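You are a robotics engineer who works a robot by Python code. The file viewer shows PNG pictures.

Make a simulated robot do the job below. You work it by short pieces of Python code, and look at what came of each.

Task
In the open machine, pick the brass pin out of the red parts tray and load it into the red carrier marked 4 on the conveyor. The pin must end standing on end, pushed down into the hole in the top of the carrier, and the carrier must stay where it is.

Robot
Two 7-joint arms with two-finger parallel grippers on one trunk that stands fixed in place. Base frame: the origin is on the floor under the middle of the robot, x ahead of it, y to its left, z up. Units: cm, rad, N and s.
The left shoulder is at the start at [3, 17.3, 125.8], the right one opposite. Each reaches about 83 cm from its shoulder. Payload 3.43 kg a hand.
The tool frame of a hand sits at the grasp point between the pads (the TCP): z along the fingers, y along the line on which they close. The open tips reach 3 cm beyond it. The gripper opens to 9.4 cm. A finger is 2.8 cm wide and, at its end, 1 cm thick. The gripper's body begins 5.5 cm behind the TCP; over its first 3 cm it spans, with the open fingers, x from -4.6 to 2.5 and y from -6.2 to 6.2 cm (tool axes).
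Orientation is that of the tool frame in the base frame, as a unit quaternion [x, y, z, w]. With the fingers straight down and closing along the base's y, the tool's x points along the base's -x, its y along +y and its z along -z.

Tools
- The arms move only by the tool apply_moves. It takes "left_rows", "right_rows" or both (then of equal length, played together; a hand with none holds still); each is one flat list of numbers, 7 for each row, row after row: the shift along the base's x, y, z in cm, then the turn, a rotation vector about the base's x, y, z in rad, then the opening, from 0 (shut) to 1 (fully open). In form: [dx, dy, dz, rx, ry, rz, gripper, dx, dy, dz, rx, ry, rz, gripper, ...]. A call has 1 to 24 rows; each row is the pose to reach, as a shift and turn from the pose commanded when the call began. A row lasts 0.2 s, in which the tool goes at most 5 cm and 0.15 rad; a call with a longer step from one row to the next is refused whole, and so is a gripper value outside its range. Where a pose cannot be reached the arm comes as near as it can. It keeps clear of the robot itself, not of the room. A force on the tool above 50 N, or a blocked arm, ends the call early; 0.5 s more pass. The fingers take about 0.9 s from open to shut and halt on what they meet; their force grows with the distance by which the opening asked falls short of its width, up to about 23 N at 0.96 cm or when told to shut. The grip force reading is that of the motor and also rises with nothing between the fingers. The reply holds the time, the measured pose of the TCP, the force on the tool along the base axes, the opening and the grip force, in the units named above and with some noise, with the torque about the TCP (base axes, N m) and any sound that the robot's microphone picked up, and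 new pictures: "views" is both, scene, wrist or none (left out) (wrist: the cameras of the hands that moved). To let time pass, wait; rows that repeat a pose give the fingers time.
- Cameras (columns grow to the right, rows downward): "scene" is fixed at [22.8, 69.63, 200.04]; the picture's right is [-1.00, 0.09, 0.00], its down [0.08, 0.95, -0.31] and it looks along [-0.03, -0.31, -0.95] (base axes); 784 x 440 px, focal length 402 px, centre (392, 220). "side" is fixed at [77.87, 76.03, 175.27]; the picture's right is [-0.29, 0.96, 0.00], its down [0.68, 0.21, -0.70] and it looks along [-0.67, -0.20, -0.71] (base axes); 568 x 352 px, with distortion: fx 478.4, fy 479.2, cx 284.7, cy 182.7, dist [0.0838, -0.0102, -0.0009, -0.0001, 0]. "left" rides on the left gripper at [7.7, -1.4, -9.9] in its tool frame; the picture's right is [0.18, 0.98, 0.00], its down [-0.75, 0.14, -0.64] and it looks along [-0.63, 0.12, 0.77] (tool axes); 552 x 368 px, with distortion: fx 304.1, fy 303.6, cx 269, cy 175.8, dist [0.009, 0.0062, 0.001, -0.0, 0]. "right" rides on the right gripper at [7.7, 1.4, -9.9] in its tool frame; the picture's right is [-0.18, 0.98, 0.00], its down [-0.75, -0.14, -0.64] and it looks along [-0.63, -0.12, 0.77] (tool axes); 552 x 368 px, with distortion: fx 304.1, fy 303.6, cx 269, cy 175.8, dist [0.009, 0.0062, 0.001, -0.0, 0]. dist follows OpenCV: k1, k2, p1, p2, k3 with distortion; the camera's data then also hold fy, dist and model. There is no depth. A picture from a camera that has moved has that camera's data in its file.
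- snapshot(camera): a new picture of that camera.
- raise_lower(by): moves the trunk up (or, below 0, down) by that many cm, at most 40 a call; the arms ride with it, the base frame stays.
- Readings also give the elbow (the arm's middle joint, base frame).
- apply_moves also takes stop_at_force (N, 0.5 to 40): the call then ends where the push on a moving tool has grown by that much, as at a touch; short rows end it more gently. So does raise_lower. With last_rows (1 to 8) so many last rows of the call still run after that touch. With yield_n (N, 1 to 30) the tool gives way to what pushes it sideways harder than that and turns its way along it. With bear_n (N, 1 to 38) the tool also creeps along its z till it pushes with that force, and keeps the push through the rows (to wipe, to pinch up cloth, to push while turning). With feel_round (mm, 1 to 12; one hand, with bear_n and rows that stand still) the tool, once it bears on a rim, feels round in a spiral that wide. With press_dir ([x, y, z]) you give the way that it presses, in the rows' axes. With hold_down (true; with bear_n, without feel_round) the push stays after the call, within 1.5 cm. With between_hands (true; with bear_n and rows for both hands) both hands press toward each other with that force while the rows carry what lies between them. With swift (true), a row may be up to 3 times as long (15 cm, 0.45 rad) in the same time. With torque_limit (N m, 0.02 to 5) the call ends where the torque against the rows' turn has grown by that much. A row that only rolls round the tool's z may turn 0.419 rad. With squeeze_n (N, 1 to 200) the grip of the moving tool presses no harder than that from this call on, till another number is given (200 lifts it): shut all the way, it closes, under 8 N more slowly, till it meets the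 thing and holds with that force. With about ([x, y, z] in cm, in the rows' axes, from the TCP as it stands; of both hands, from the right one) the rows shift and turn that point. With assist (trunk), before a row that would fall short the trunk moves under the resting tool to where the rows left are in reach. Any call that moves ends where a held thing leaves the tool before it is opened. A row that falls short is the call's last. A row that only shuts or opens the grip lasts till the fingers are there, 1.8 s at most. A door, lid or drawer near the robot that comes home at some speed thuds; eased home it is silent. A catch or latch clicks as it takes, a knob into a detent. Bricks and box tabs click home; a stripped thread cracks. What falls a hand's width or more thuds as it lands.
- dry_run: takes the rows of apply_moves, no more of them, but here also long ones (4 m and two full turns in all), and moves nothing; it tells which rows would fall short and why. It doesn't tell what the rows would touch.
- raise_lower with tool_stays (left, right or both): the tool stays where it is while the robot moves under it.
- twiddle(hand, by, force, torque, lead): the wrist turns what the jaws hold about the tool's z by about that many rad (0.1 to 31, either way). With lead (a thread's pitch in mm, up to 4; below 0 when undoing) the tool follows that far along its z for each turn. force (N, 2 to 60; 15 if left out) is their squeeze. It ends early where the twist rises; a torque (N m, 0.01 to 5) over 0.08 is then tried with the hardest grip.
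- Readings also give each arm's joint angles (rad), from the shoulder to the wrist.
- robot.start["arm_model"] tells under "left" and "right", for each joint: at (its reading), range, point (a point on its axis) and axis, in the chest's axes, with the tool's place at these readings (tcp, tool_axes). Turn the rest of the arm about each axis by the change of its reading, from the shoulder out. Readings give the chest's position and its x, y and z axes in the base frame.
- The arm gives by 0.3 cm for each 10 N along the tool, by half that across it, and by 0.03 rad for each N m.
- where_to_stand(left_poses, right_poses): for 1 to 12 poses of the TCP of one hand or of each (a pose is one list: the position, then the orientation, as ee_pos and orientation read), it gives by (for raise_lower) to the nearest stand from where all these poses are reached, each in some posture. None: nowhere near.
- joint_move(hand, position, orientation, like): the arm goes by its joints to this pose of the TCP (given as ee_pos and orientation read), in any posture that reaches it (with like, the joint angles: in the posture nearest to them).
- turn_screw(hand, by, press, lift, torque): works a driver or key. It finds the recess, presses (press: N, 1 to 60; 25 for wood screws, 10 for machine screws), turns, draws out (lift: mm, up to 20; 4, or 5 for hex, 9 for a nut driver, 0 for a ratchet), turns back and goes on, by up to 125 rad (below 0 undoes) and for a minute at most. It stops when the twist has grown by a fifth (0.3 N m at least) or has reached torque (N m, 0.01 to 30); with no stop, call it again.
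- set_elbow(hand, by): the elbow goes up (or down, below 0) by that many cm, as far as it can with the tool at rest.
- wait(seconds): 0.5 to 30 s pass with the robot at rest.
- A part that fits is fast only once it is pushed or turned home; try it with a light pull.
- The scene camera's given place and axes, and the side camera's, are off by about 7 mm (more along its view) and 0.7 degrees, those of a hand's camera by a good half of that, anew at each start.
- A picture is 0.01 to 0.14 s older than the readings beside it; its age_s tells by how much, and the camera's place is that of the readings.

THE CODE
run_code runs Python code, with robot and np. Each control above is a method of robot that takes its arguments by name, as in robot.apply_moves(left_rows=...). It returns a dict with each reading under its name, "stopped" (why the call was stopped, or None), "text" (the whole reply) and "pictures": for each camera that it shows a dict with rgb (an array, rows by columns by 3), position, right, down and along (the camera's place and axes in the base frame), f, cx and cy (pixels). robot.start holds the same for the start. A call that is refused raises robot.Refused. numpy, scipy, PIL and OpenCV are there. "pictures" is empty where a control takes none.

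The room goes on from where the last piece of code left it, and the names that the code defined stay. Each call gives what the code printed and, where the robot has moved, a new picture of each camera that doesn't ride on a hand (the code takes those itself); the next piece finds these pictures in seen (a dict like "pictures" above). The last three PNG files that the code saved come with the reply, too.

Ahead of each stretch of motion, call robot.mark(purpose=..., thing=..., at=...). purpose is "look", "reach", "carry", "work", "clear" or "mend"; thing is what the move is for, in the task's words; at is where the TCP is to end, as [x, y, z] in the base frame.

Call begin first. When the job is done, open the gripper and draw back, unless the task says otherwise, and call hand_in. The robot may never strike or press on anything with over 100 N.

Request:
begin()

```text
The code runs in /workdir/runs/start0.
t: 0.0
left_ee_pos: [23.23, 36.17, 133.71]
left_orientation: [0.0, 1.0, 0.0, 0.0]
left_force: [-0.3, -0.8, 0.1]
left_torque: [0.0, -0.01, 0.02]
left_finger_gap: 9.42
left_grip_force: 0.1
left_joint angles: [0.607, -0.372, 0.159, 1.997, -0.262, 1.361, -0.417]
left_elbow: [-3.56, 23.21, 157.09]
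right_ee_pos: [42.84, 2.66, 128.13]
right_orientation: [0.0, 1.0, 0.0, 0.0]
right_force: [-0.9, 0.0, -0.2]
right_torque: [-0.01, 0.0, -0.01]
right_finger_gap: 9.38
right_grip_force: 0.1
right_joint angles: [-0.721, 0.564, -0.194, 1.51, -0.202, 1.269, 0.628]
right_elbow: [18.74, -13.97, 154.16]
trunk travel left (down, up): [-37.5, 3.5]
chest position: [-0.08, -0.01, 125.8]
chest axes: [[1.0, 0.0, 0.0], [0.0, 1.0, 0.0], [0.0, 0.0, 1.0]]
at 0 s; pictures: scene, side
```

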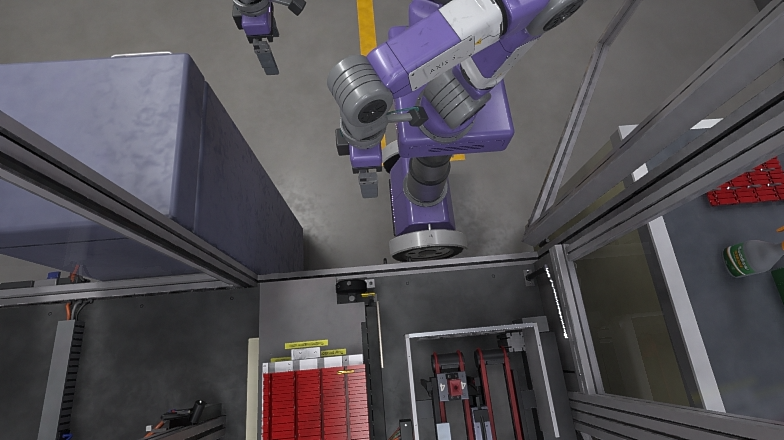

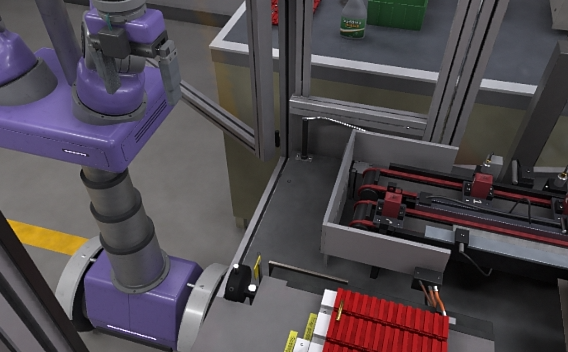

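```python
from PIL import Image
import cv2
print(robot.start.keys())
print(robot.start['arm_model'])
P=robot.start['pictures']
for k,v in P.items():
    print(k,{a:b for a,b in v.items() if a!='rgb'})
def crop(p,box,s,name):
    im=Image.fromarray(np.asarray(p['rgb']).astype('uint8')).crop(box)
    im=im.resize((int(im.width*s),int(im.height*s)),Image.BICUBIC); im.save(name)
crop(P['scene'],(250,290,570,440),4,'a.png')
crop(P['side'],(290,130,568,352),4,'b.png')
l=robot.snapshot(camera='left')
print(l['text'])
crop(l['pictures']['left'],(0,0,552,368),2,'c.png')
```

```text
dict_keys(['stopped', 'text', 't', 'left_ee_pos', 'left_orientation', 'left_force', 'left_torque', 'left_finger_gap', 'left_grip_force', 'left_joint angles', 'left_elbow', 'right_ee_pos', 'right_orientation', 'right_force', 'right_torque', 'right_finger_gap', 'right_grip_force', 'right_joint angles', 'right_elbow', 'trunk travel left (down, up)', 'chest position', 'chest axes', 'pictures', 'arm_model'])
{'left': {'at': [0.6065, -0.37106, 0.15935, 1.99648, -0.2618, 1.36205, -0.41783], 'range': [[-2.25147, 2.25147], [-1.46608, 2.05949], [-2.56563, 2.56563], [0.03491, 2.56563], [-2.86234, 2.86234], [-2.00713, 2.00713], [-3.00197, 3.00197]], 'point': [[3.0, 11.92, -14.85], [3.0, 17.34, 0.0], [0.12, 18.56, 9.15], [-3.6, 23.14, 31.22], [5.19, 28.05, 32.6], [23.28, 36.09, 28.4], [23.28, 36.09, 21.4]], 'axis': [[0.0, 0.3429, 0.9394], [-0.57, 0.7718, -0.2817], [0.2979, -0.1254, -0.9463], [-0.4413, 0.861, -0.253], [-0.894, -0.3972, 0.2076], [-0.406, 0.9139, 0.0002], [0.0005, 0.0, 1.0]], 'slides': [False, False, False, False, False, False, False], 'tcp': [23.27, 36.09, 7.9], 'tool_axes': [[-1.0, -0.0002, 0.0005], [-0.0002, 1.0, 0.0], [-0.0005, 0.0, -1.0]]}, 'right': {'at': [-0.72169, 0.56304, -0.19321, 1.50954,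 -0.20298, 1.26938, 0.62779], 'range': [[-2.25147, 2.25147], [-1.46608, 2.05949], [-2.56563, 2.56563], [0.03491, 2.56563], [-2.86234, 2.86234], [-2.00713, 2.00713], [-3.00197, 3.00197]], 'point': [[3.0, -11.92, -14.85], [3.0, -17.34, 0.0], [6.88, -16.94, 8.85], [18.58, -14.03, 28.25], [27.2, -8.66, 28.75], [42.84, 2.68, 22.74], [42.84, 2.69, 15.74]], 'axis': [[0.0, 0.3429, -0.9394], [-0.6607, 0.7052, 0.2574], [0.4007, 0.0413, 0.9153], [-0.5264, 0.828, 0.1931], [0.773, 0.5607, -0.2969], [-0.587, 0.8096, 0.0006], [-0.0004, 0.0004, -1.0]], 'slides': [False, False, False, False, False, False, False], 'tcp': [42.83, 2.69, 2.24], 'tool_axes': [[-1.0, 0.0005, 0.0004], [0.0005, 1.0, 0.0004], [-0.0004, 0.0004, -1.0]]}}
scene {'position': array([ 22.8 ,  69.63, 200.04]), 'right': array([-0.9963,  0.0854,  0.    ]), 'down': array([ 0.0811,  0.9461, -0.3136]), 'along': array([-0.0268, -0.3124, -0.9496]), 'f': 402.5, 'cx': 392.0, 'cy': 220.0, 'age_s': 0.097}
right {'position': array([ 35.06,   4.08, 138.09]), 'right': array([0.1866, 0.9824, 0.0023]), 'down': array([ 0.7523, -0.1444,  0.6429]), 'along': array([ 0.6319, -0.1182, -0.766 ]), 'f': 304.1, 'cx': 269.0, 'cy': 175.8, 'fy': 303.6, 'dist': array([ 0.009 ,  0.0062,  0.001 , -0.    ,  0.    ]), 'model': 'radial', 'age_s': 0.044}
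left {'position': array([ 15.56,  34.52, 143.8 ]), 'right': array([-0.1841,  0.9829, -0.001 ]), 'down': array([0.7533, 0.1418, 0.6423]), 'along': array([ 0.6315,  0.1175, -0.7665]), 'f': 304.1, 'cx': 269.0, 'cy': 175.8, 'fy': 303.6, 'dist': array([ 0.009 ,  0.0062,  0.001 , -0.    ,  0.    ]), 'model': 'radial', 'age_s': 0.024}
side {'position': array([ 77.87,  76.03, 175.27]), 'right': array([-0.2915,  0.9566,  0.    ]), 'down': array([ 0.6814,  0.2076, -0.7019]), 'along': array([-0.6714, -0.2046, -0.7123]), 'f': 478.4, 'cx': 284.7, 'cy': 182.7, 'fy': 479.2, 'dist': array([ 0.0838, -0.0102, -0.0009, -0.0001,  0.    ]), 'model': 'radial', 'age_s': 0.064}
taken
at 0 s; pictures: a.png, b.png, c.png
```

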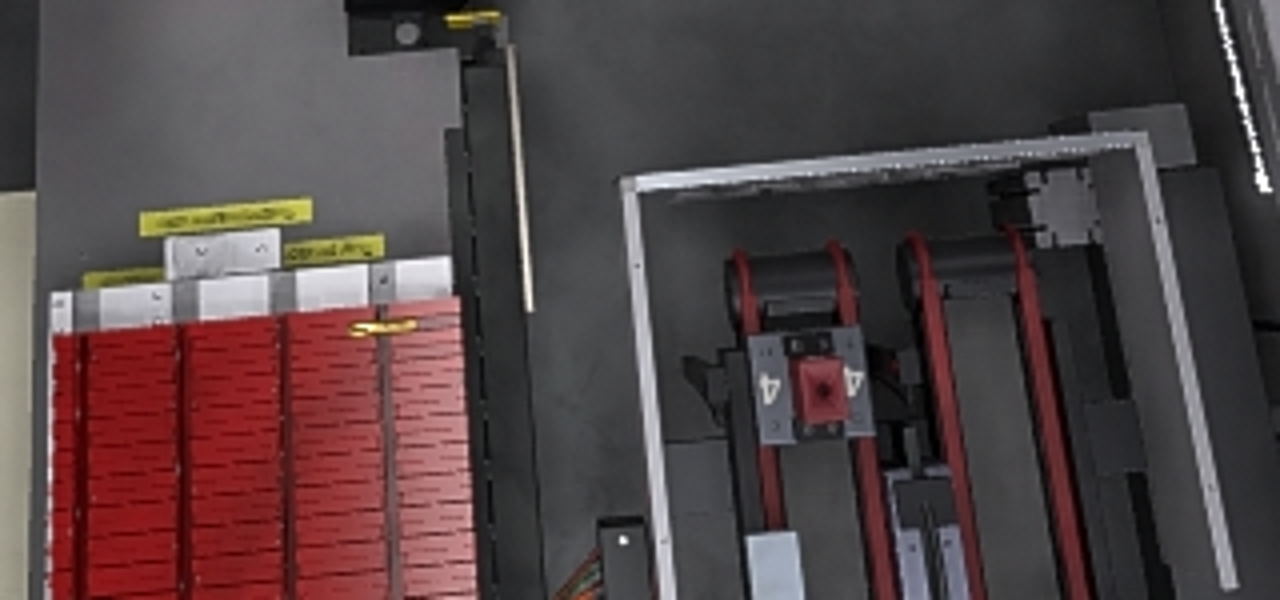

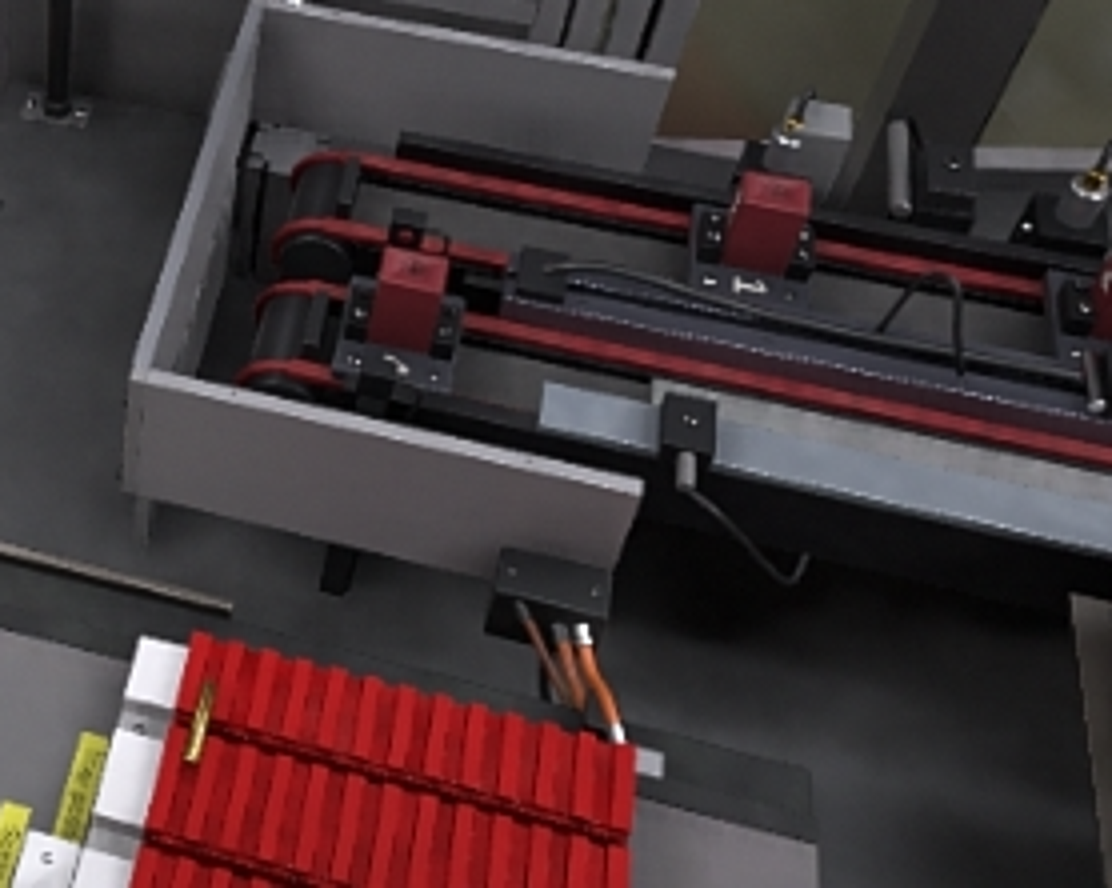

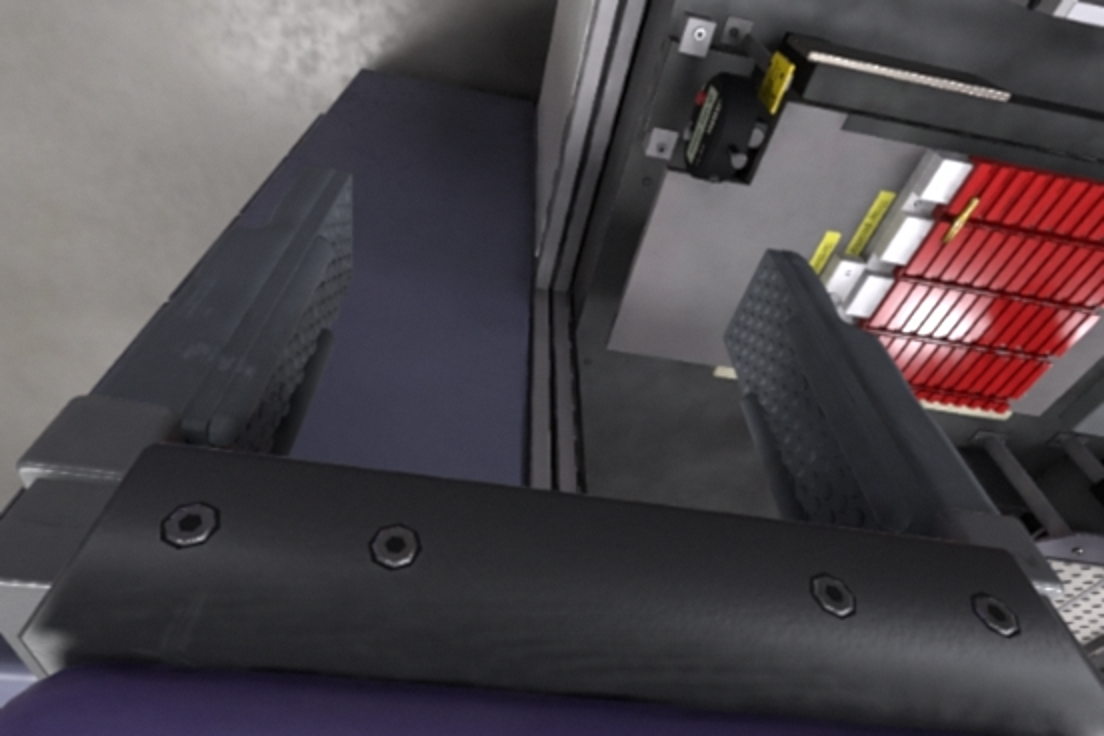

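```python
def K(p): return np.array([[p['f'],0,p['cx']],[0,p.get('fy',p['f']),p['cy']],[0,0,1.]])
def D(p): return np.asarray(p.get('dist',np.zeros(5)),float)
def Rm(p): return np.array([p['right'],p['down'],p['along']],float)
def ray(p,u,v):
    x,y=cv2.undistortPoints(np.array([[[u,v]]],float),K(p),D(p))[0,0]
    d=Rm(p).T@np.array([x,y,1]); return np.array(p['position'],float),d/np.linalg.norm(d)
def proj(p,X):
    X=np.atleast_2d(np.array(X,float))
    Xc=(X-p['position'])@Rm(p).T
    return cv2.projectPoints(Xc,np.zeros(3),np.zeros(3),K(p),D(p))[0][:,0]
def tri(*obs):
    A=np.zeros((3,3));b=np.zeros(3);rs=[ray(*o) for o in obs]
    for o,d in rs:
        M=np.eye(3)-np.outer(d,d);A+=M;b+=M@o
    X=np.linalg.solve(A,b)
    return X.round(2),[round(float(np.linalg.norm(np.cross(X-o,d))),2) for o,d in rs]
def onz(p,u,v,z):
    o,d=ray(p,u,v); return (o+d*(z-o[2])/d[2]).round(2)
def avg(cam,n=6):
    ps=[robot.snapshot(camera=cam)['pictures'][cam] for i in range(n)]
    p=dict(ps[-1]); p['rgb']=np.mean([q['rgb'] for q in ps],0)
    for k in ['position','right','down','along']: p[k]=np.mean([q[k] for q in ps],0)
    return p
S0=avg('scene');D0=avg('side');L0=avg('left')
def mont(items,name):
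    ims=[]
    for p,box,s in items:
        im=Image.fromarray(np.asarray(p['rgb']).clip(0,255).astype('uint8')).crop(box)
        ims.append(im.resize((int(im.width*s),int(im.height*s)),Image.BICUBIC))
    W=sum(i.width for i in ims);H=max(i.height for i in ims)
    o=Image.new('RGB',(W,H));x=0
    for i in ims:o.paste(i,(x,0));x+=i.width
    o.save(name)
mont([(S0,(325,350,365,390),12),(D0,(320,290,360,330),12),(L0,(460,90,500,130),12)],'a.png')
mont([(S0,(430,362,480,412),12),(D0,(368,180,418,230),12)],'b.png')
crop(D0,(0,0,568,352),2.5,'c.png')
```

```text
at 0 s; pictures: a.png, b.png, c.png
```

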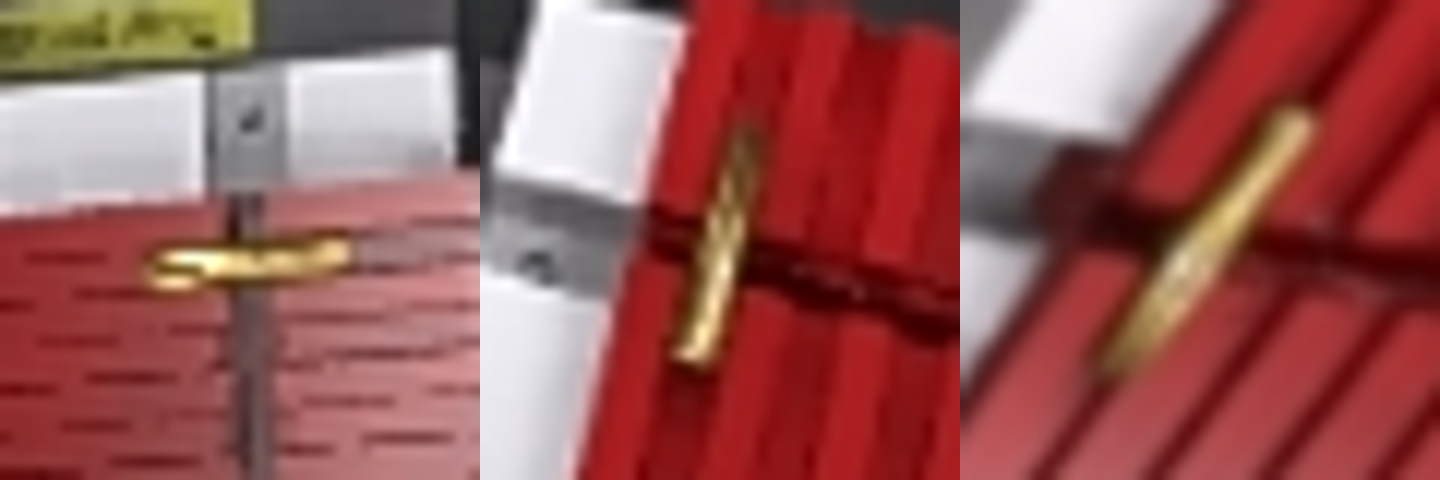

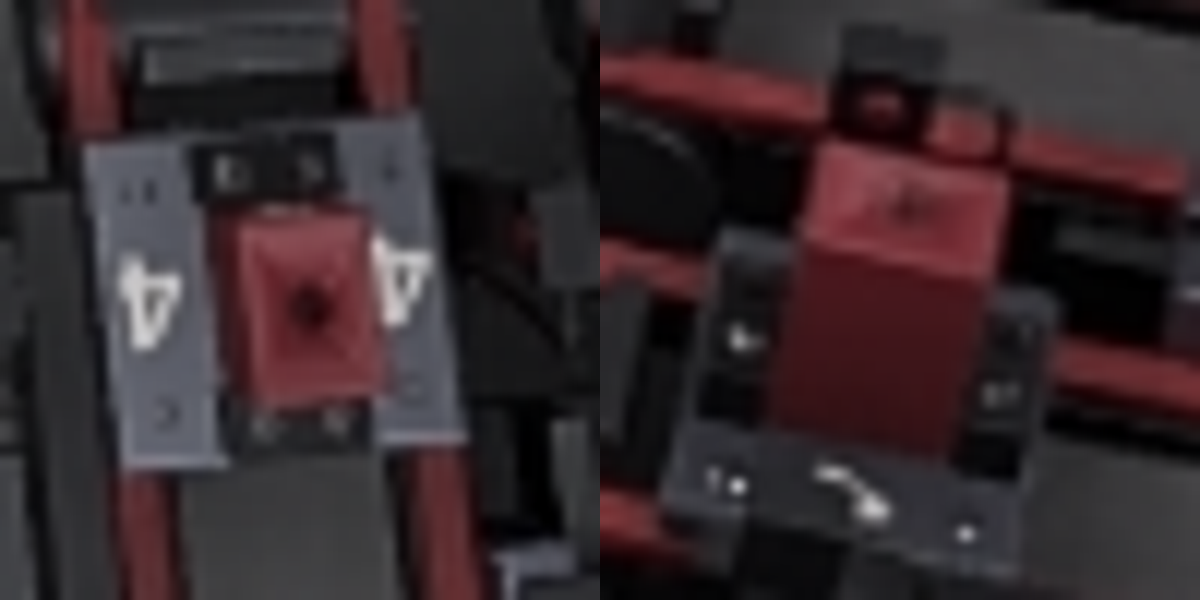

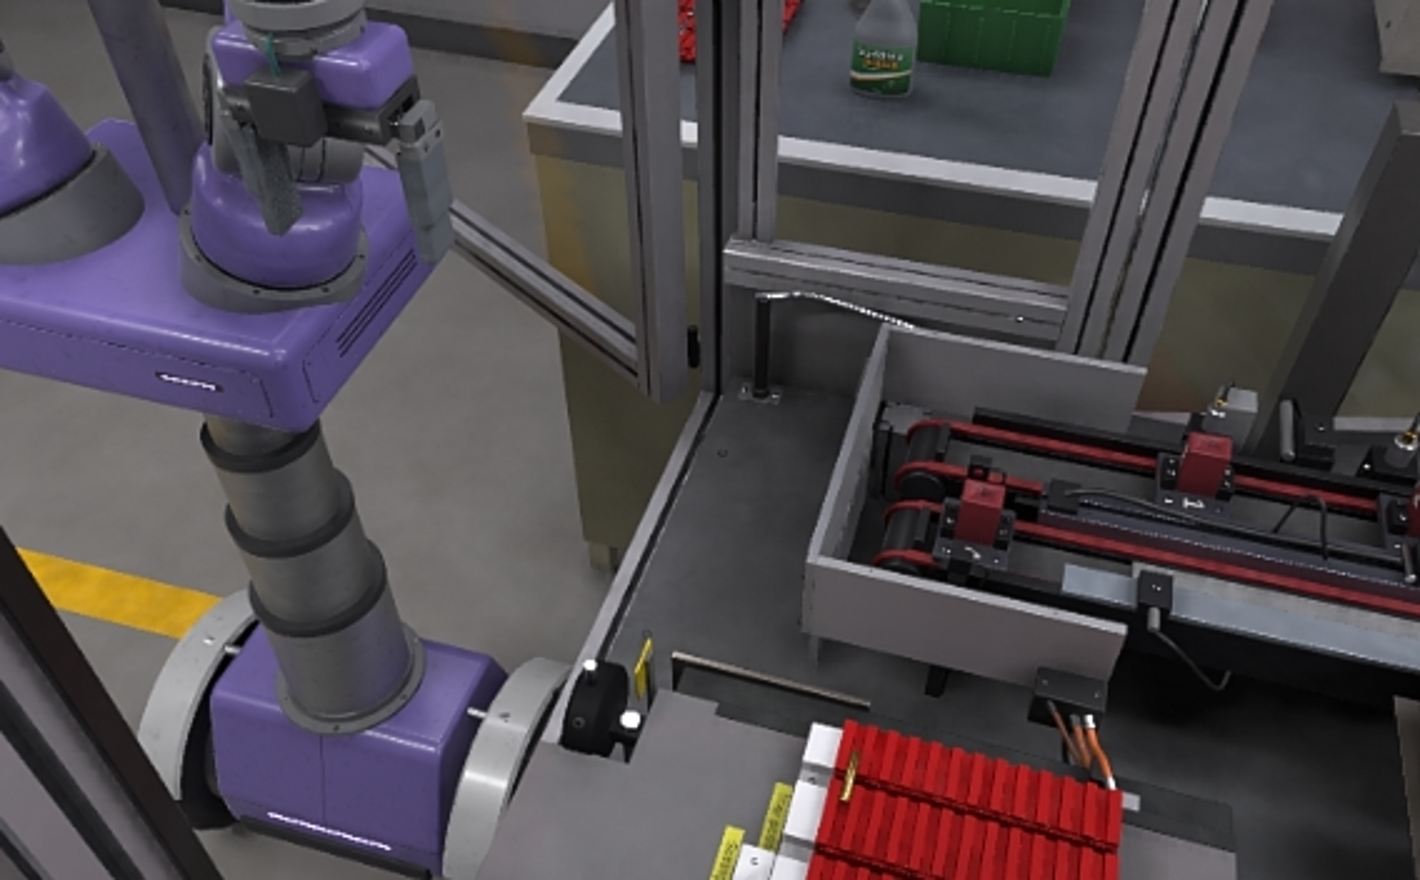

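```python
A=[(S0,325+150/12,350+272/12),(D0,320+(693-480)/12,290+360/12),(L0,460+(1110-960)/12,90+372/12)]
B=[(S0,325+352/12,350+252/12),(D0,320+(748-480)/12,290+128/12),(L0,460+(1300-960)/12,90+112/12)]
for n,E in (('A',A),('B',B)):
    print(n,tri(*E),tri(E[0],E[1]),tri(E[0],E[2]),tri(E[1],E[2]))
print('hole',tri((S0,430+310/12,362+306/12),(D0,368+305/12,180+207/12)))
for s,d in [((238,222),(200,243)),((365,210),(220,143)),((385,392),(408,172)),((255,405),(392,277))]:
    print(tri((S0,430+s[0]/12,362+s[1]/12),(D0,368+d[0]/12,180+d[1]/12)))
print('plate')
for s,d in [((85,148),(62,510)),((120,470),(415,572))]:
    print(tri((S0,430+s[0]/12,362+s[1]/12),(D0,368+d[0]/12,180+d[1]/12)))
print('guard',tri((S0,250+628/4,290+183/4),(D0,290+140/4,130+372/4)),tri((S0,250+1142/4,290+138/4),(D0,290+257/4,130+2/4)))
print('tray corner',tri((S0,250+458/4,290+297/4),(D0,290+193/4,130+632/4),(L0,972/2,157/2)))
crop(S0,(0,0,784,440),2,'a.png')
R0=avg('right');crop(R0,(0,0,552,368),2,'b.png')
```

```text
A (array([35.27, 72.82, 98.64]), [0.71, 0.25, 0.57]) (array([ 35.81,  72.8 , 100.01]), [0.09, 0.09]) (array([35.52, 73.16, 97.93]), [0.57, 0.57]) (array([34.82, 72.74, 98.43]), [0.14, 0.14])
B (array([31.3 , 72.8 , 98.67]), [0.71, 0.22, 0.6]) (array([31.89, 72.78, 99.94]), [0.09, 0.09]) (array([31.46, 73.1 , 98.08]), [0.61, 0.61]) (array([30.84, 72.75, 98.45]), [0.18, 0.18])
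hole (array([  9.57,  77.85, 105.38]), [0.09, 0.09])
(array([ 10.66,  76.34, 105.15]), [0.1, 0.1])
(array([  8.32,  76.32, 105.19]), [0.11, 0.11])
(array([  8.44,  79.37, 105.55]), [0.1, 0.1])
(array([ 10.79,  79.41, 105.46]), [0.09, 0.09])
plate
(array([ 12.81,  75.08, 100.34]), [0.13, 0.13])
(array([ 12.88,  80.8 , 100.86]), [0.07, 0.07])
guard (array([ 19.06,  66.21, 104.25]), [0.0, 0.0]) (array([-10.98,  66.14, 103.53]), [0.09, 0.09])
tray corner (array([28.63, 71.4 , 97.66]), [0.98, 0.41, 0.69])
at 0 s; pictures: a.png, b.png
```

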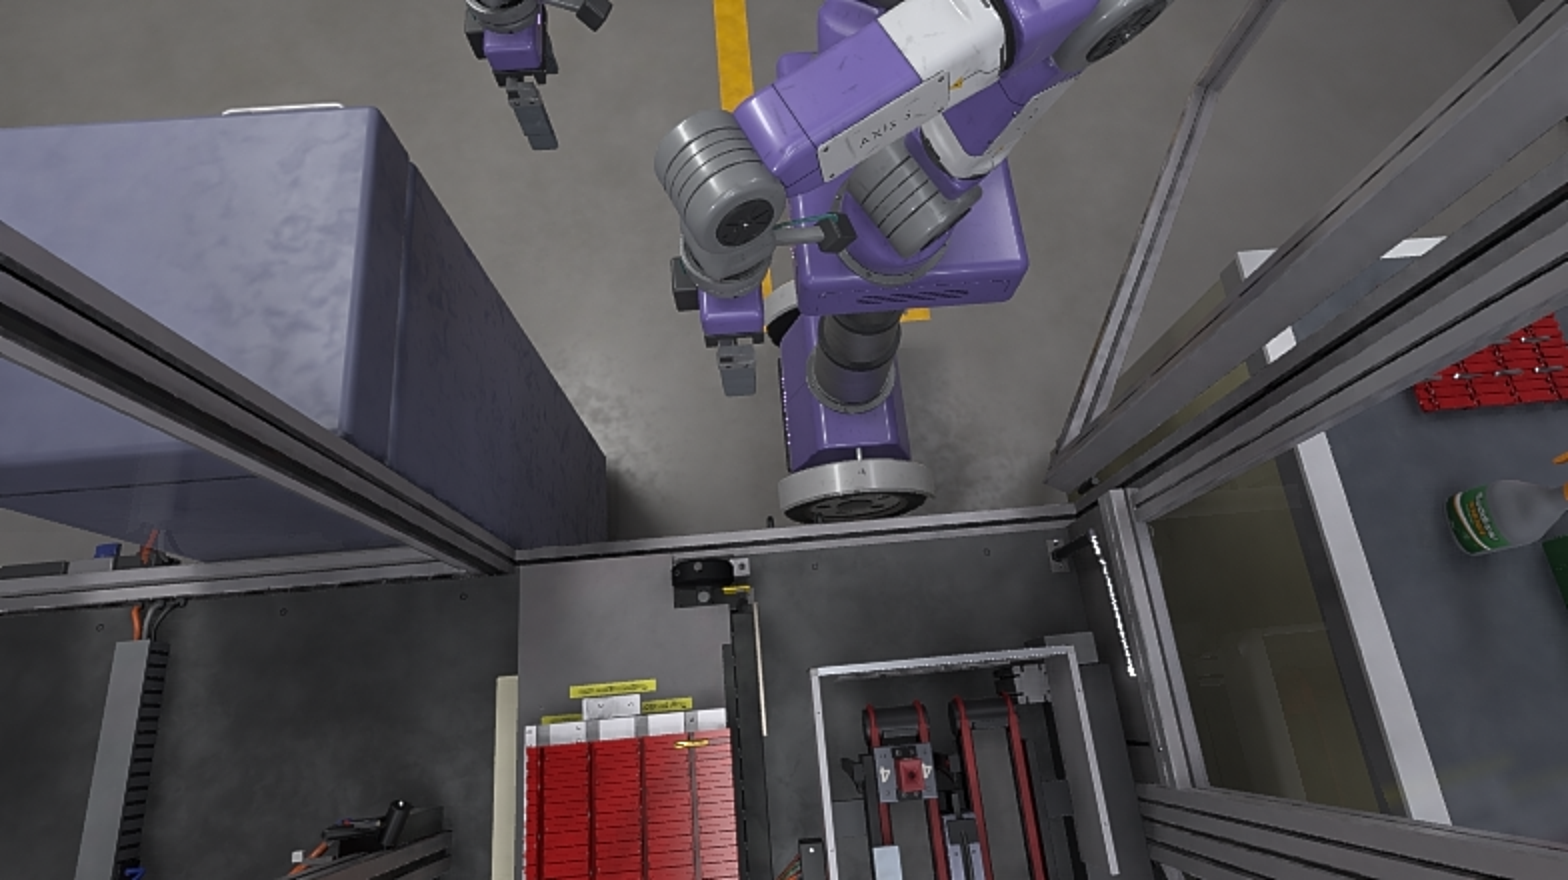

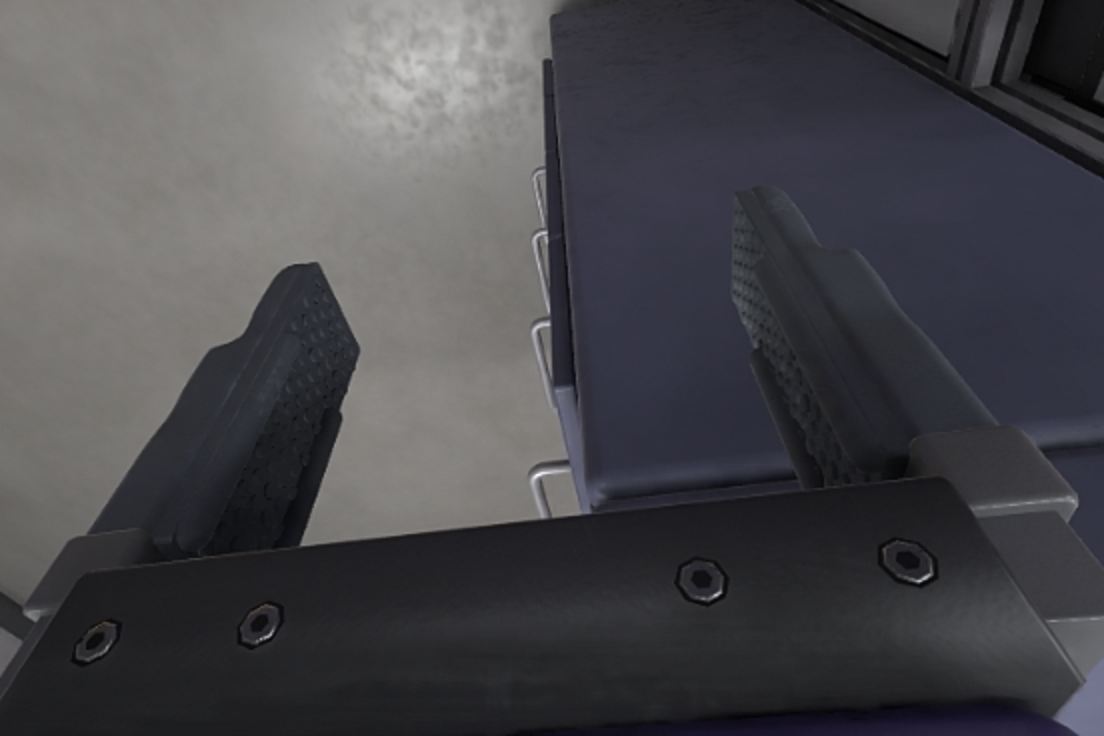

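```python
from scipy.spatial.transform import Rotation as Rot
print('post L',tri((S0,1075/2,510/2),(D0,712/2.5,395/2.5)))
print('post R',onz(S0,517/2,555/2,90))
print('sensor',tri((S0,697/2,567/2),(D0,590/2.5,665/2.5)))
s=robot.snapshot(camera='left');print(s.keys())
for i in range(4):
    p=robot.snapshot(camera='left')['pictures']['left'];print(p['position'],p['along'],p['right'])
def Rgrasp(a):
    s,c=np.sin(a),np.cos(a)
    return Rot.from_matrix(np.array([[c,0,s],[0,-1,0],[s,0,-c]]).T)
def Rins(a,yaw):
    # yaw: heading of fingers (0=+x)
    s,c=np.sin(a),np.cos(a)
    return Rot.from_rotvec([0,0,yaw])*Rot.from_matrix(np.array([[-s,0,-c],[0,1,0],[c,0,-s]]).T)
for ad in (35,45,50):
  a=np.radians(ad)
  for yd in (0,45,90,135,160,180):
    y=np.radians(yd)
    Rg=Rgrasp(a);Ri=Rins(a,y)
    pg=np.array([31.5,72.8,98.4])-Rg.apply([-1.4,0,3]);pi_=np.array([9,77.8,106])-Ri.apply([-1.4,0,3])
    r=robot.where_to_stand(left_poses=[list(pg)+list(Rg.as_quat()),list(pi_)+list(Ri.as_quat())])
    print(ad,yd,r['text'])
mont([(D0,(320,280,400,330),16)],'a.png')
mont([(L0,(455,65,552,135),14)],'b.png')
```

```text
post L (array([-25.2 ,  44.55,  76.63]), [0.1, 0.1])
post R [57.68 46.88 90.  ]
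sensor (array([ 31.97,  52.75, 102.19]), [0.0, 0.0])
dict_keys(['stopped', 'text', 'taken', 'pictures'])
[ 15.56  34.52 143.8 ] [ 0.6315  0.1175 -0.7665] [-0.1841  0.9829 -0.001 ]
[ 15.56  34.52 143.8 ] [ 0.6315  0.1175 -0.7665] [-0.1841  0.9829 -0.001 ]
[ 15.56  34.52 143.8 ] [ 0.6315  0.1175 -0.7665] [-0.1841  0.9829 -0.001 ]
[ 15.56  34.52 143.8 ] [ 0.6315  0.1175 -0.7665] [-0.1841  0.9829 -0.001 ]
35 0 by: None
35 45 by: 0.0
35 90 by: 0.0
35 135 by: -10.0
35 160 by: -10.0
35 180 by: None
45 0 by: None
45 45 by: -10.0
45 90 by: -10.0
45 135 by: 0.0
45 160 by: 0.0
45 180 by: None
50 0 by: None
50 45 by: -10.0
50 90 by: -10.0
50 135 by: 0.0
50 160 by: 0.0
50 180 by: None
at 0 s; pictures: scene, side, a.png, b.png
```

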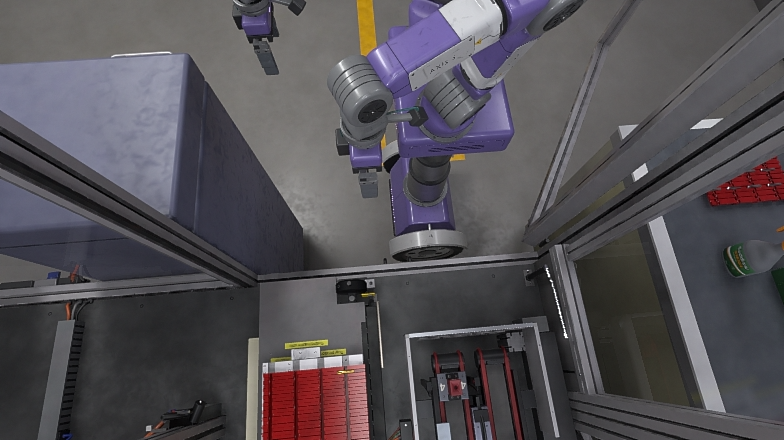

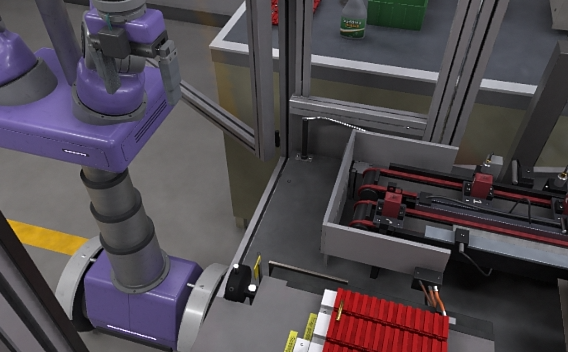

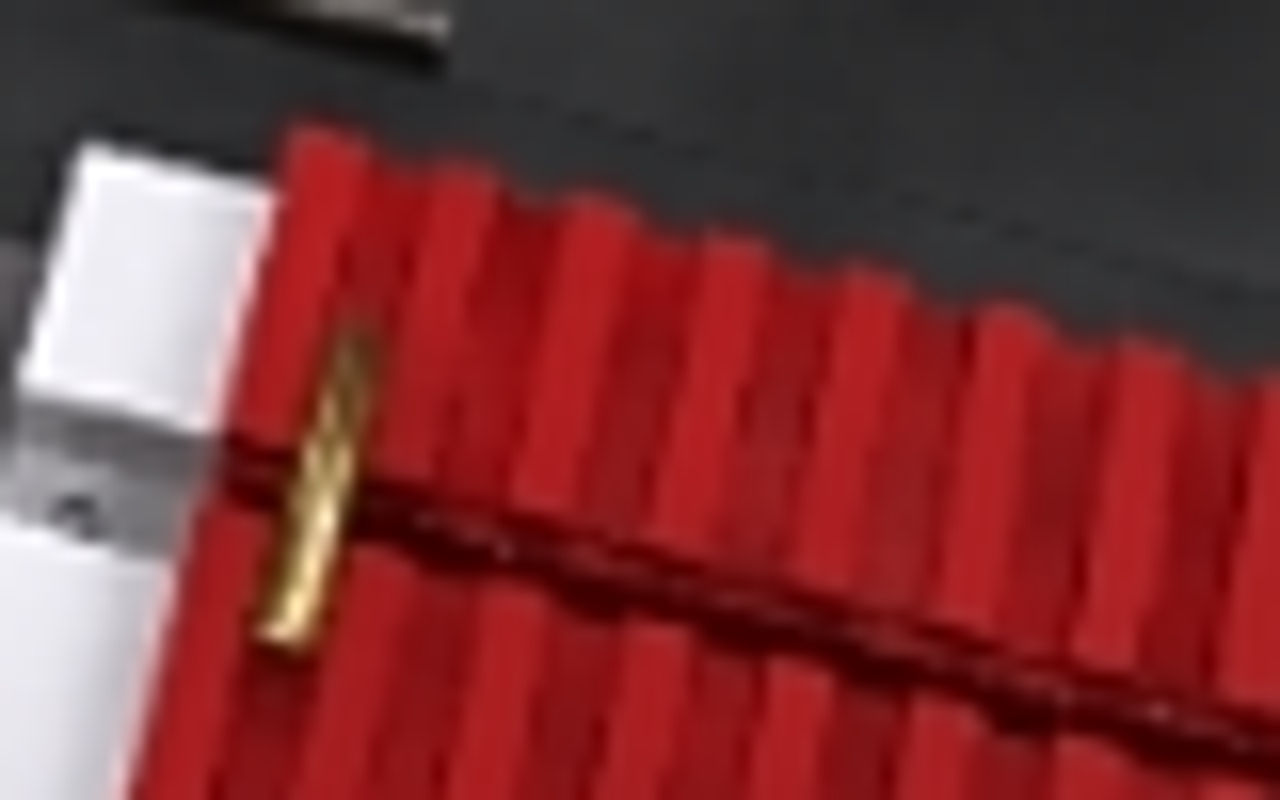

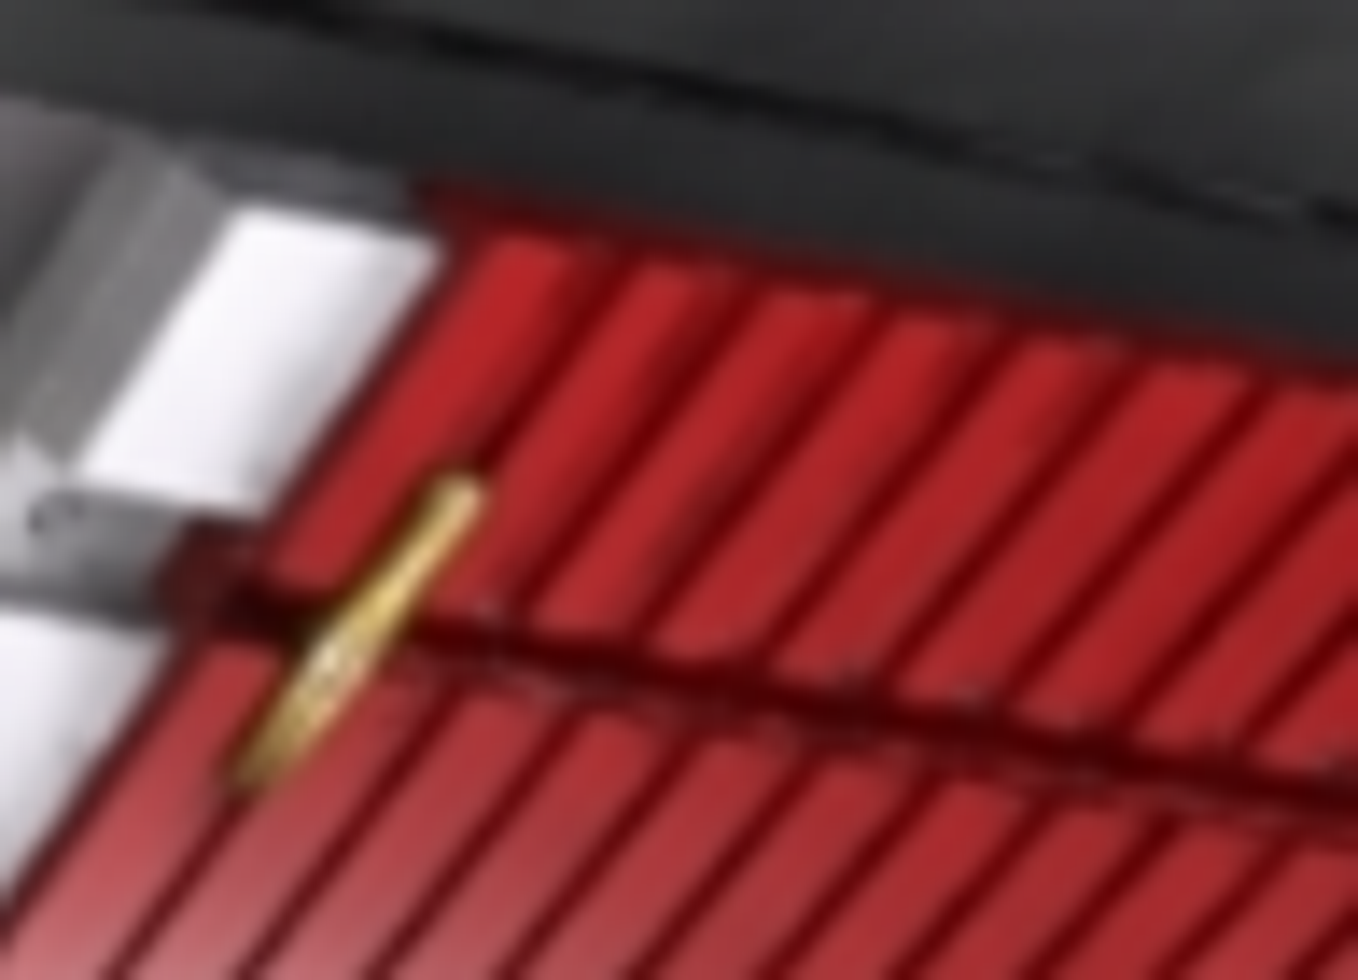

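```python
AM=robot.start['arm_model']['left']
q0=np.array(AM['at']);PT=np.array(AM['point']);AX=np.array(AM['axis']);AX/=np.linalg.norm(AX,axis=1)[:,None];RG=np.array(AM['range'])
def fk(q,h=125.8):
    R=np.eye(3);t=np.zeros(3);pts=[]
    for i in range(7):
        pts.append(R@PT[i]+t)
        Ri=Rot.from_rotvec(AX[i]*(q[i]-q0[i])).as_matrix()
        t=t+R@(PT[i]-Ri@PT[i]);R=R@Ri
    o=np.array([0,0,h])
    return R@np.array(AM['tcp'])+t+o,Rot.from_matrix(R@np.array(AM['tool_axes']).T),np.array(pts)+o
from scipy.optimize import least_squares
def ik(p,R,qs,h=125.8):
    def f(q):
        a,b,_=fk(q,h);return np.r_[a-p,20*(b*R.inv()).as_rotvec(),0.2*(q-qs)]
    r=least_squares(f,np.clip(qs,RG[:,0]+.06,RG[:,1]-.06),bounds=(RG[:,0]+.05,RG[:,1]-.05))
    return r.x,np.linalg.norm(r.fun[:6])
for e in (0.03,0.2,0.3,0.4,0.5,0.7,1.0):
    q=q0.copy();q[3]=e;pts=fk(q)[2];print(e,np.linalg.norm(pts[5]-pts[1]))
cp=np.array([23.27,36.09,133.7]);cR=Rot.from_quat([0,1,0,0]);cg=1.0
def mkrows(poses):
    rows=[]
    for p,R,g in poses:
        rows+=list(np.array(p)-cp)+list((R*cR.inv()).as_rotvec())+[float(g)]
    return [float(x) for x in rows]
a=np.radians(45);Rg=Rgrasp(a)
pg=np.array([31.5,72.8,98.4])-Rg.apply([-1.4,0,3]);print(pg)
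ax=np.array([-np.sin(a/2),0,np.cos(a/2)])
ph=pg+[0,0,5]
def appr(s):
    P0=np.array([23.27,36.09,133.7]);P1=np.array([27,68,120.]);P2=ph
    return (1-s)**2*P0+2*s*(1-s)*P1+s*s*P2, Rot.from_rotvec(ax*np.pi*s)*Rot.from_quat([0,1,0,0])
CAMp=np.array([7.7,-1.4,-9.9])
CAMR=Rot.from_matrix(Rm(L0)@np.diag([-1,1,-1.])).as_matrix();print(CAMR)
def camat(p,R):
    d=dict(L0);M=CAMR@R.as_matrix().T
    d.update(position=p+R.apply(CAMp),right=M[0],down=M[1],along=M[2]);return d
q=q0
for s in np.linspace(0,1,11):
    p,R=appr(s);q,e=ik(p,R,q);c=camat(p,R)
    print(round(s,1),p.round(1),R.apply([0,0,1]).round(2),q.round(2),round(e,2),fk(q)[2][3].round(0),c['position'].round(0),proj(c,[[33,72.8,98.5],[9,77.8,104]]).round(0).tolist())
q,e=ik(pg,Rg,q);print(q,e,fk(q)[2])
print(robot.dry_run(left_rows=mkrows([(*appr(s),0.4) for s in np.linspace(0.1,0.999,10)]+[(pg,appr(0.999)[1],0.4)]))['text'])
```

```text
0.03 62.095739213228946
0.2 62.39626944953729
0.3 62.36292431365189
0.4 62.17394795255495
0.5 61.829814940554556
0.7 60.67992378676587
1.0 57.825550499024814
[ 30.36862915  72.8        101.51126984]
[[ 0.18411965  0.98290331  0.00101692]
 [-0.75324542  0.14176412 -0.64228052]
 [-0.63144381  0.11749047  0.76646898]]
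0.0 [ 23.3  36.1 133.7] [ 0.  0. -1.] [ 0.61 -0.37  0.16  2.   -0.26  1.36 -0.42] 0.0 [ -4.  23. 157.] [ 16.  35. 144.] [[479.0, 112.0], [719.0, -74.0]]
0.1 [ 24.   42.2 131. ] [ 0.02 -0.12 -0.99] [ 0.71 -0.21  0.02  1.87 -0.17  1.33 -0.37] 0.0 [  1.  26. 157.] [ 17.  40. 141.] [[433.0, 169.0], [673.0, 63.0]]
0.2 [ 24.7  47.8 128.2] [ 0.07 -0.22 -0.97] [ 0.81 -0.03 -0.08  1.7  -0.03  1.34 -0.31] 0.0 [  4.  30. 155.] [ 18.  45. 139.] [[383.0, 204.0], [624.0, 162.0]]
0.3 [ 25.5  52.8 125.5] [ 0.15 -0.31 -0.94] [ 0.9   0.15 -0.15  1.52  0.14  1.38 -0.22] 0.0 [  8.  34. 153.] [ 20.  49. 136.] [[336.0, 220.0], [575.0, 239.0]]
0.4 [ 26.2  57.3 122.8] [ 0.24 -0.36 -0.9 ] [ 1.    0.32 -0.19  1.34  0.3   1.43 -0.07] 0.0 [ 10.  38. 150.] [ 22.  54. 134.] [[294.0, 221.0], [527.0, 300.0]]
0.5 [ 26.9  61.2 120.1] [ 0.35 -0.38 -0.85] [ 1.08  0.47 -0.21  1.17  0.46  1.47  0.12] 0.0 [ 11.  42. 146.] [ 24.  58. 132.] [[261.0, 209.0], [479.0, 354.0]]
0.6 [ 27.6  64.6 117.3] [ 0.46 -0.36 -0.81] [ 1.16  0.6  -0.21  1.04  0.61  1.48  0.34] 0.0 [ 11.  44. 142.] [ 25.  62. 129.] [[240.0, 190.0], [430.0, 405.0]]
0.7 [ 28.3  67.5 114.6] [ 0.56 -0.31 -0.77] [ 1.21  0.7  -0.21  0.96  0.74  1.43  0.58] 0.0 [ 11.  46. 139.] [ 27.  66. 127.] [[231.0, 170.0], [374.0, 458.0]]
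0.8 [ 29.   69.8 111.9] [ 0.64 -0.22 -0.74] [ 1.23  0.77 -0.22  0.94  0.85  1.33  0.8 ] 0.0 [ 11.  47. 137.] [ 28.  69. 124.] [[234.0, 152.0], [306.0, 519.0]]
0.9 [ 29.7  71.6 109.2] [ 0.69 -0.12 -0.71] [ 1.24  0.8  -0.22  0.98  0.96  1.2   1.  ] 0.0 [ 11.  47. 136.] [ 28.  72. 122.] [[245.0, 142.0], [211.0, 595.0]]
1.0 [ 30.4  72.8 106.5] [ 0.71 -0.   -0.71] [ 1.22  0.82 -0.23  1.06  1.06  1.03  1.19] 0.0 [ 11.  47. 136.] [ 29.  74. 119.] [[258.0, 142.0], [55.0, 712.0]]
[ 1.24446262  0.92644218 -0.20988425  1.00495255  1.09495194  0.99749264
  1.12961351] 0.0003487913222288936 [[  3.          11.92       110.95      ]
 [  3.0003079   17.34009552 125.79996513]
 [  5.47417775  26.21380472 128.73978708]
 [ 11.22480943  48.04307122 132.24878398]
 [ 13.24676047  57.42279442 128.90078359]
 [ 15.87082723  72.79627948 116.00505054]
 [ 20.82046416  72.79979568 111.05519379]]
every row is in reach
at 0 s; pictures: scene, side
```

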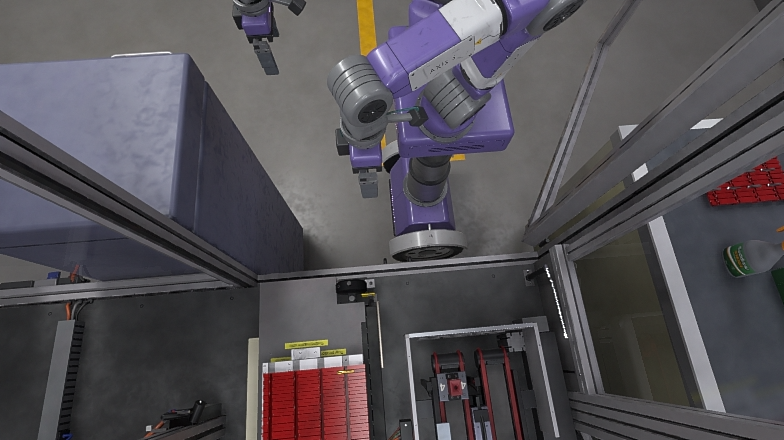

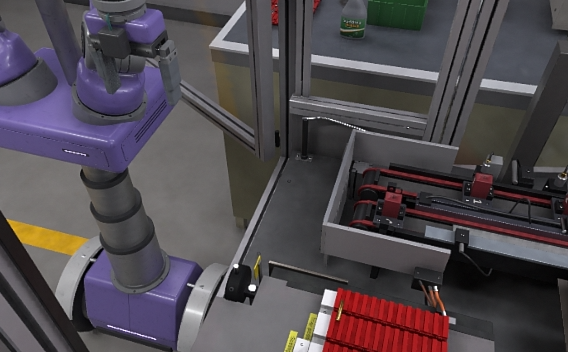

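```python
log=[]
def go(poses,**kw):
    global cp,cR,cg
    r=robot.apply_moves(left_rows=mkrows(poses),**kw)
    cp,cR,cg=np.array(poses[-1][0],float),poses[-1][1],poses[-1][2]
    log.append(r);show(r);return r
def show(r):
    print('\n'.join(l for l in r['text'].split('\n') if not l.startswith(('right','chest axes','trunk'))))
def ease(n,k=0.25):
    # trapezoid speed profile
    t=(np.arange(n)+0.5)/n;v=np.minimum(1,np.minimum(t,1-t)/k);return np.cumsum(v)/v.sum()
P0=cp.copy();P1=np.array([25.5,58,125.]);P2=np.array([29,68,109.5])
poses=[((1-s)**2*P0+2*s*(1-s)*P1+s*s*P2,appr(0.6*s)[1],1-0.3*s) for s in ease(17,0.2)]
print(proj(camat(*poses[-1][:2]),[[33,72.8,98.5]]))
print(robot.dry_run(left_rows=mkrows(poses))['text'])
robot.mark(purpose='reach',thing='brass pin',at=[30.4,72.8,101.5])
r=go(poses)
L1=avg('left');r1=r
crop(L1,(0,0,552,368),2.5,'a.png')
```

```text
[[237.00350291 180.41539108]]
every row is in reach
t: 3.8
left_ee_pos: [29.05, 67.9, 109.56]
left_orientation: [0.747, -0.588, 0.31, 0.002]
left_force: [-0.5, 0.4, 0.4]
left_torque: [0.01, 0.03, -0.04]
left_finger_gap: 6.71
left_grip_force: 0.1
left_joint angles: [1.187, 0.892, -0.251, 0.724, 0.679, 1.513, 0.346]
left_elbow: [12.18, 47.31, 133.74]
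left joints allow a turn about the tool's z of: [3.491, -2.793]
chest position: [-0.07, 0.01, 125.8]
at 4 s; pictures: scene, side, a.png
```

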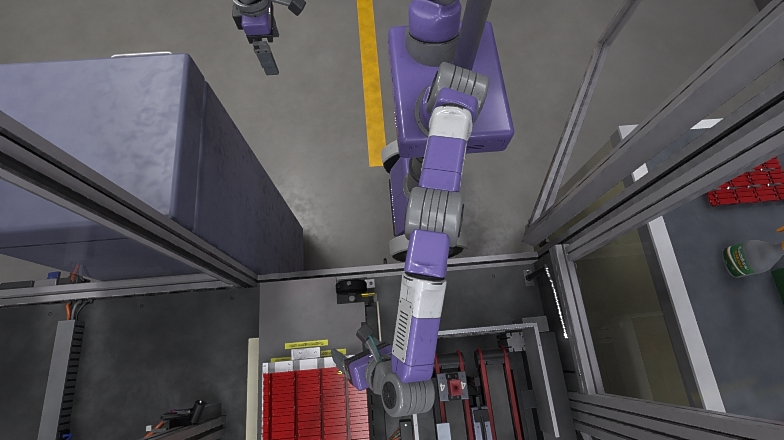

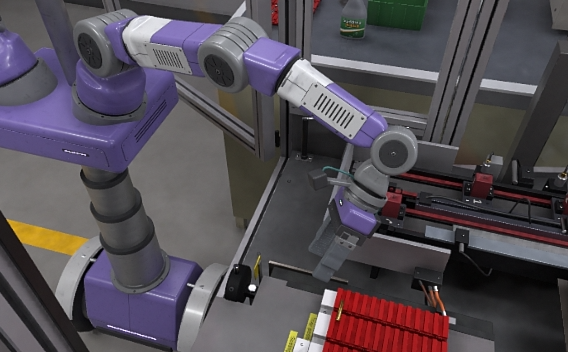

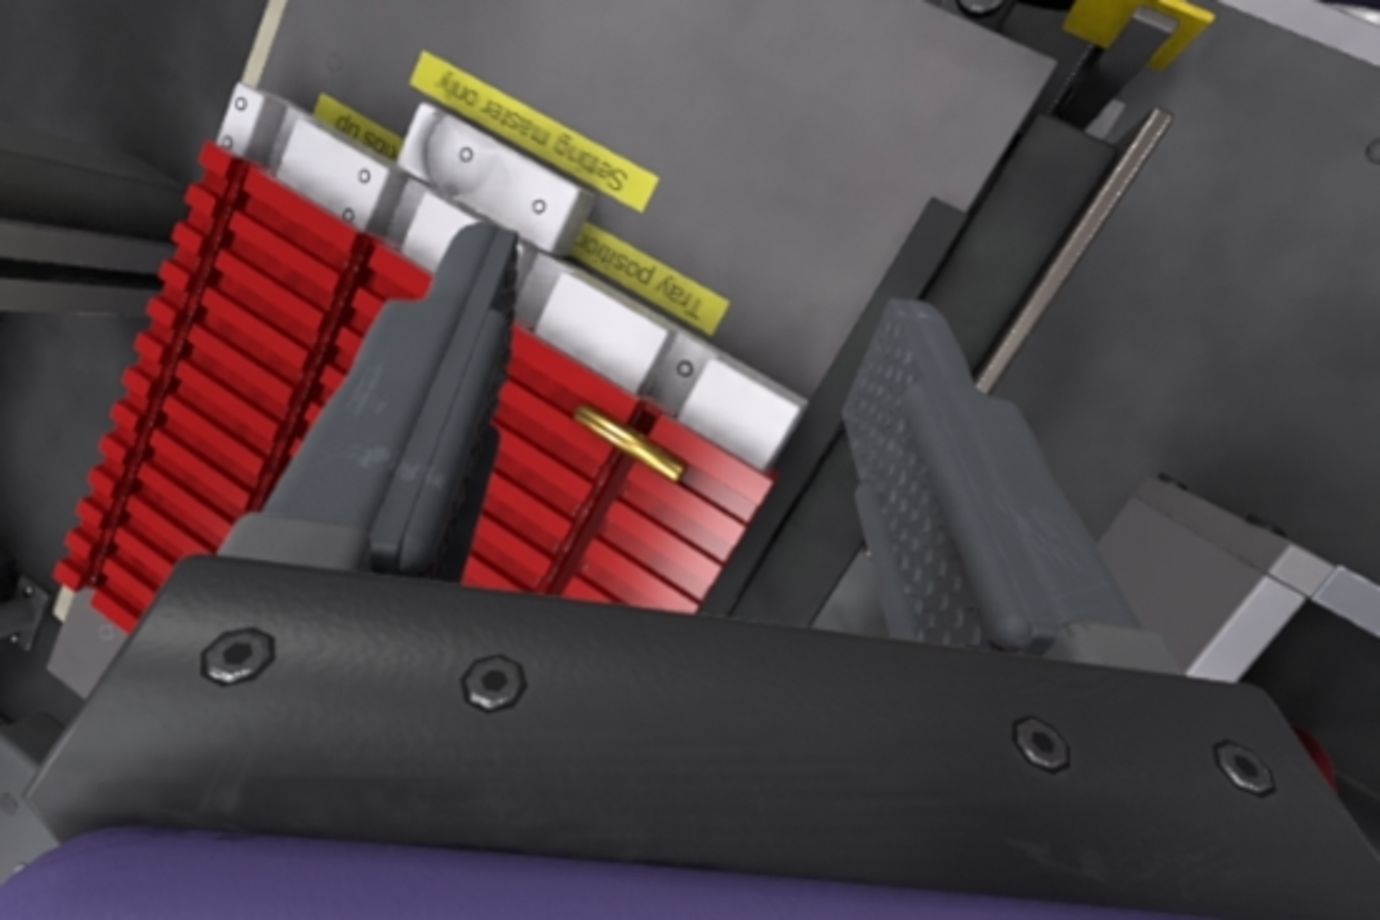

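```python
mont([(L1,(215,145,315,220),14)],'a.png')
mont([(L1,(40,45,160,165),9)],'b.png')
D1=avg('side');S1=avg('scene')
mont([(D1,(290,150,420,330),6)],'c.png')
```

```text
at 4 s; pictures: a.png, b.png, c.png
```

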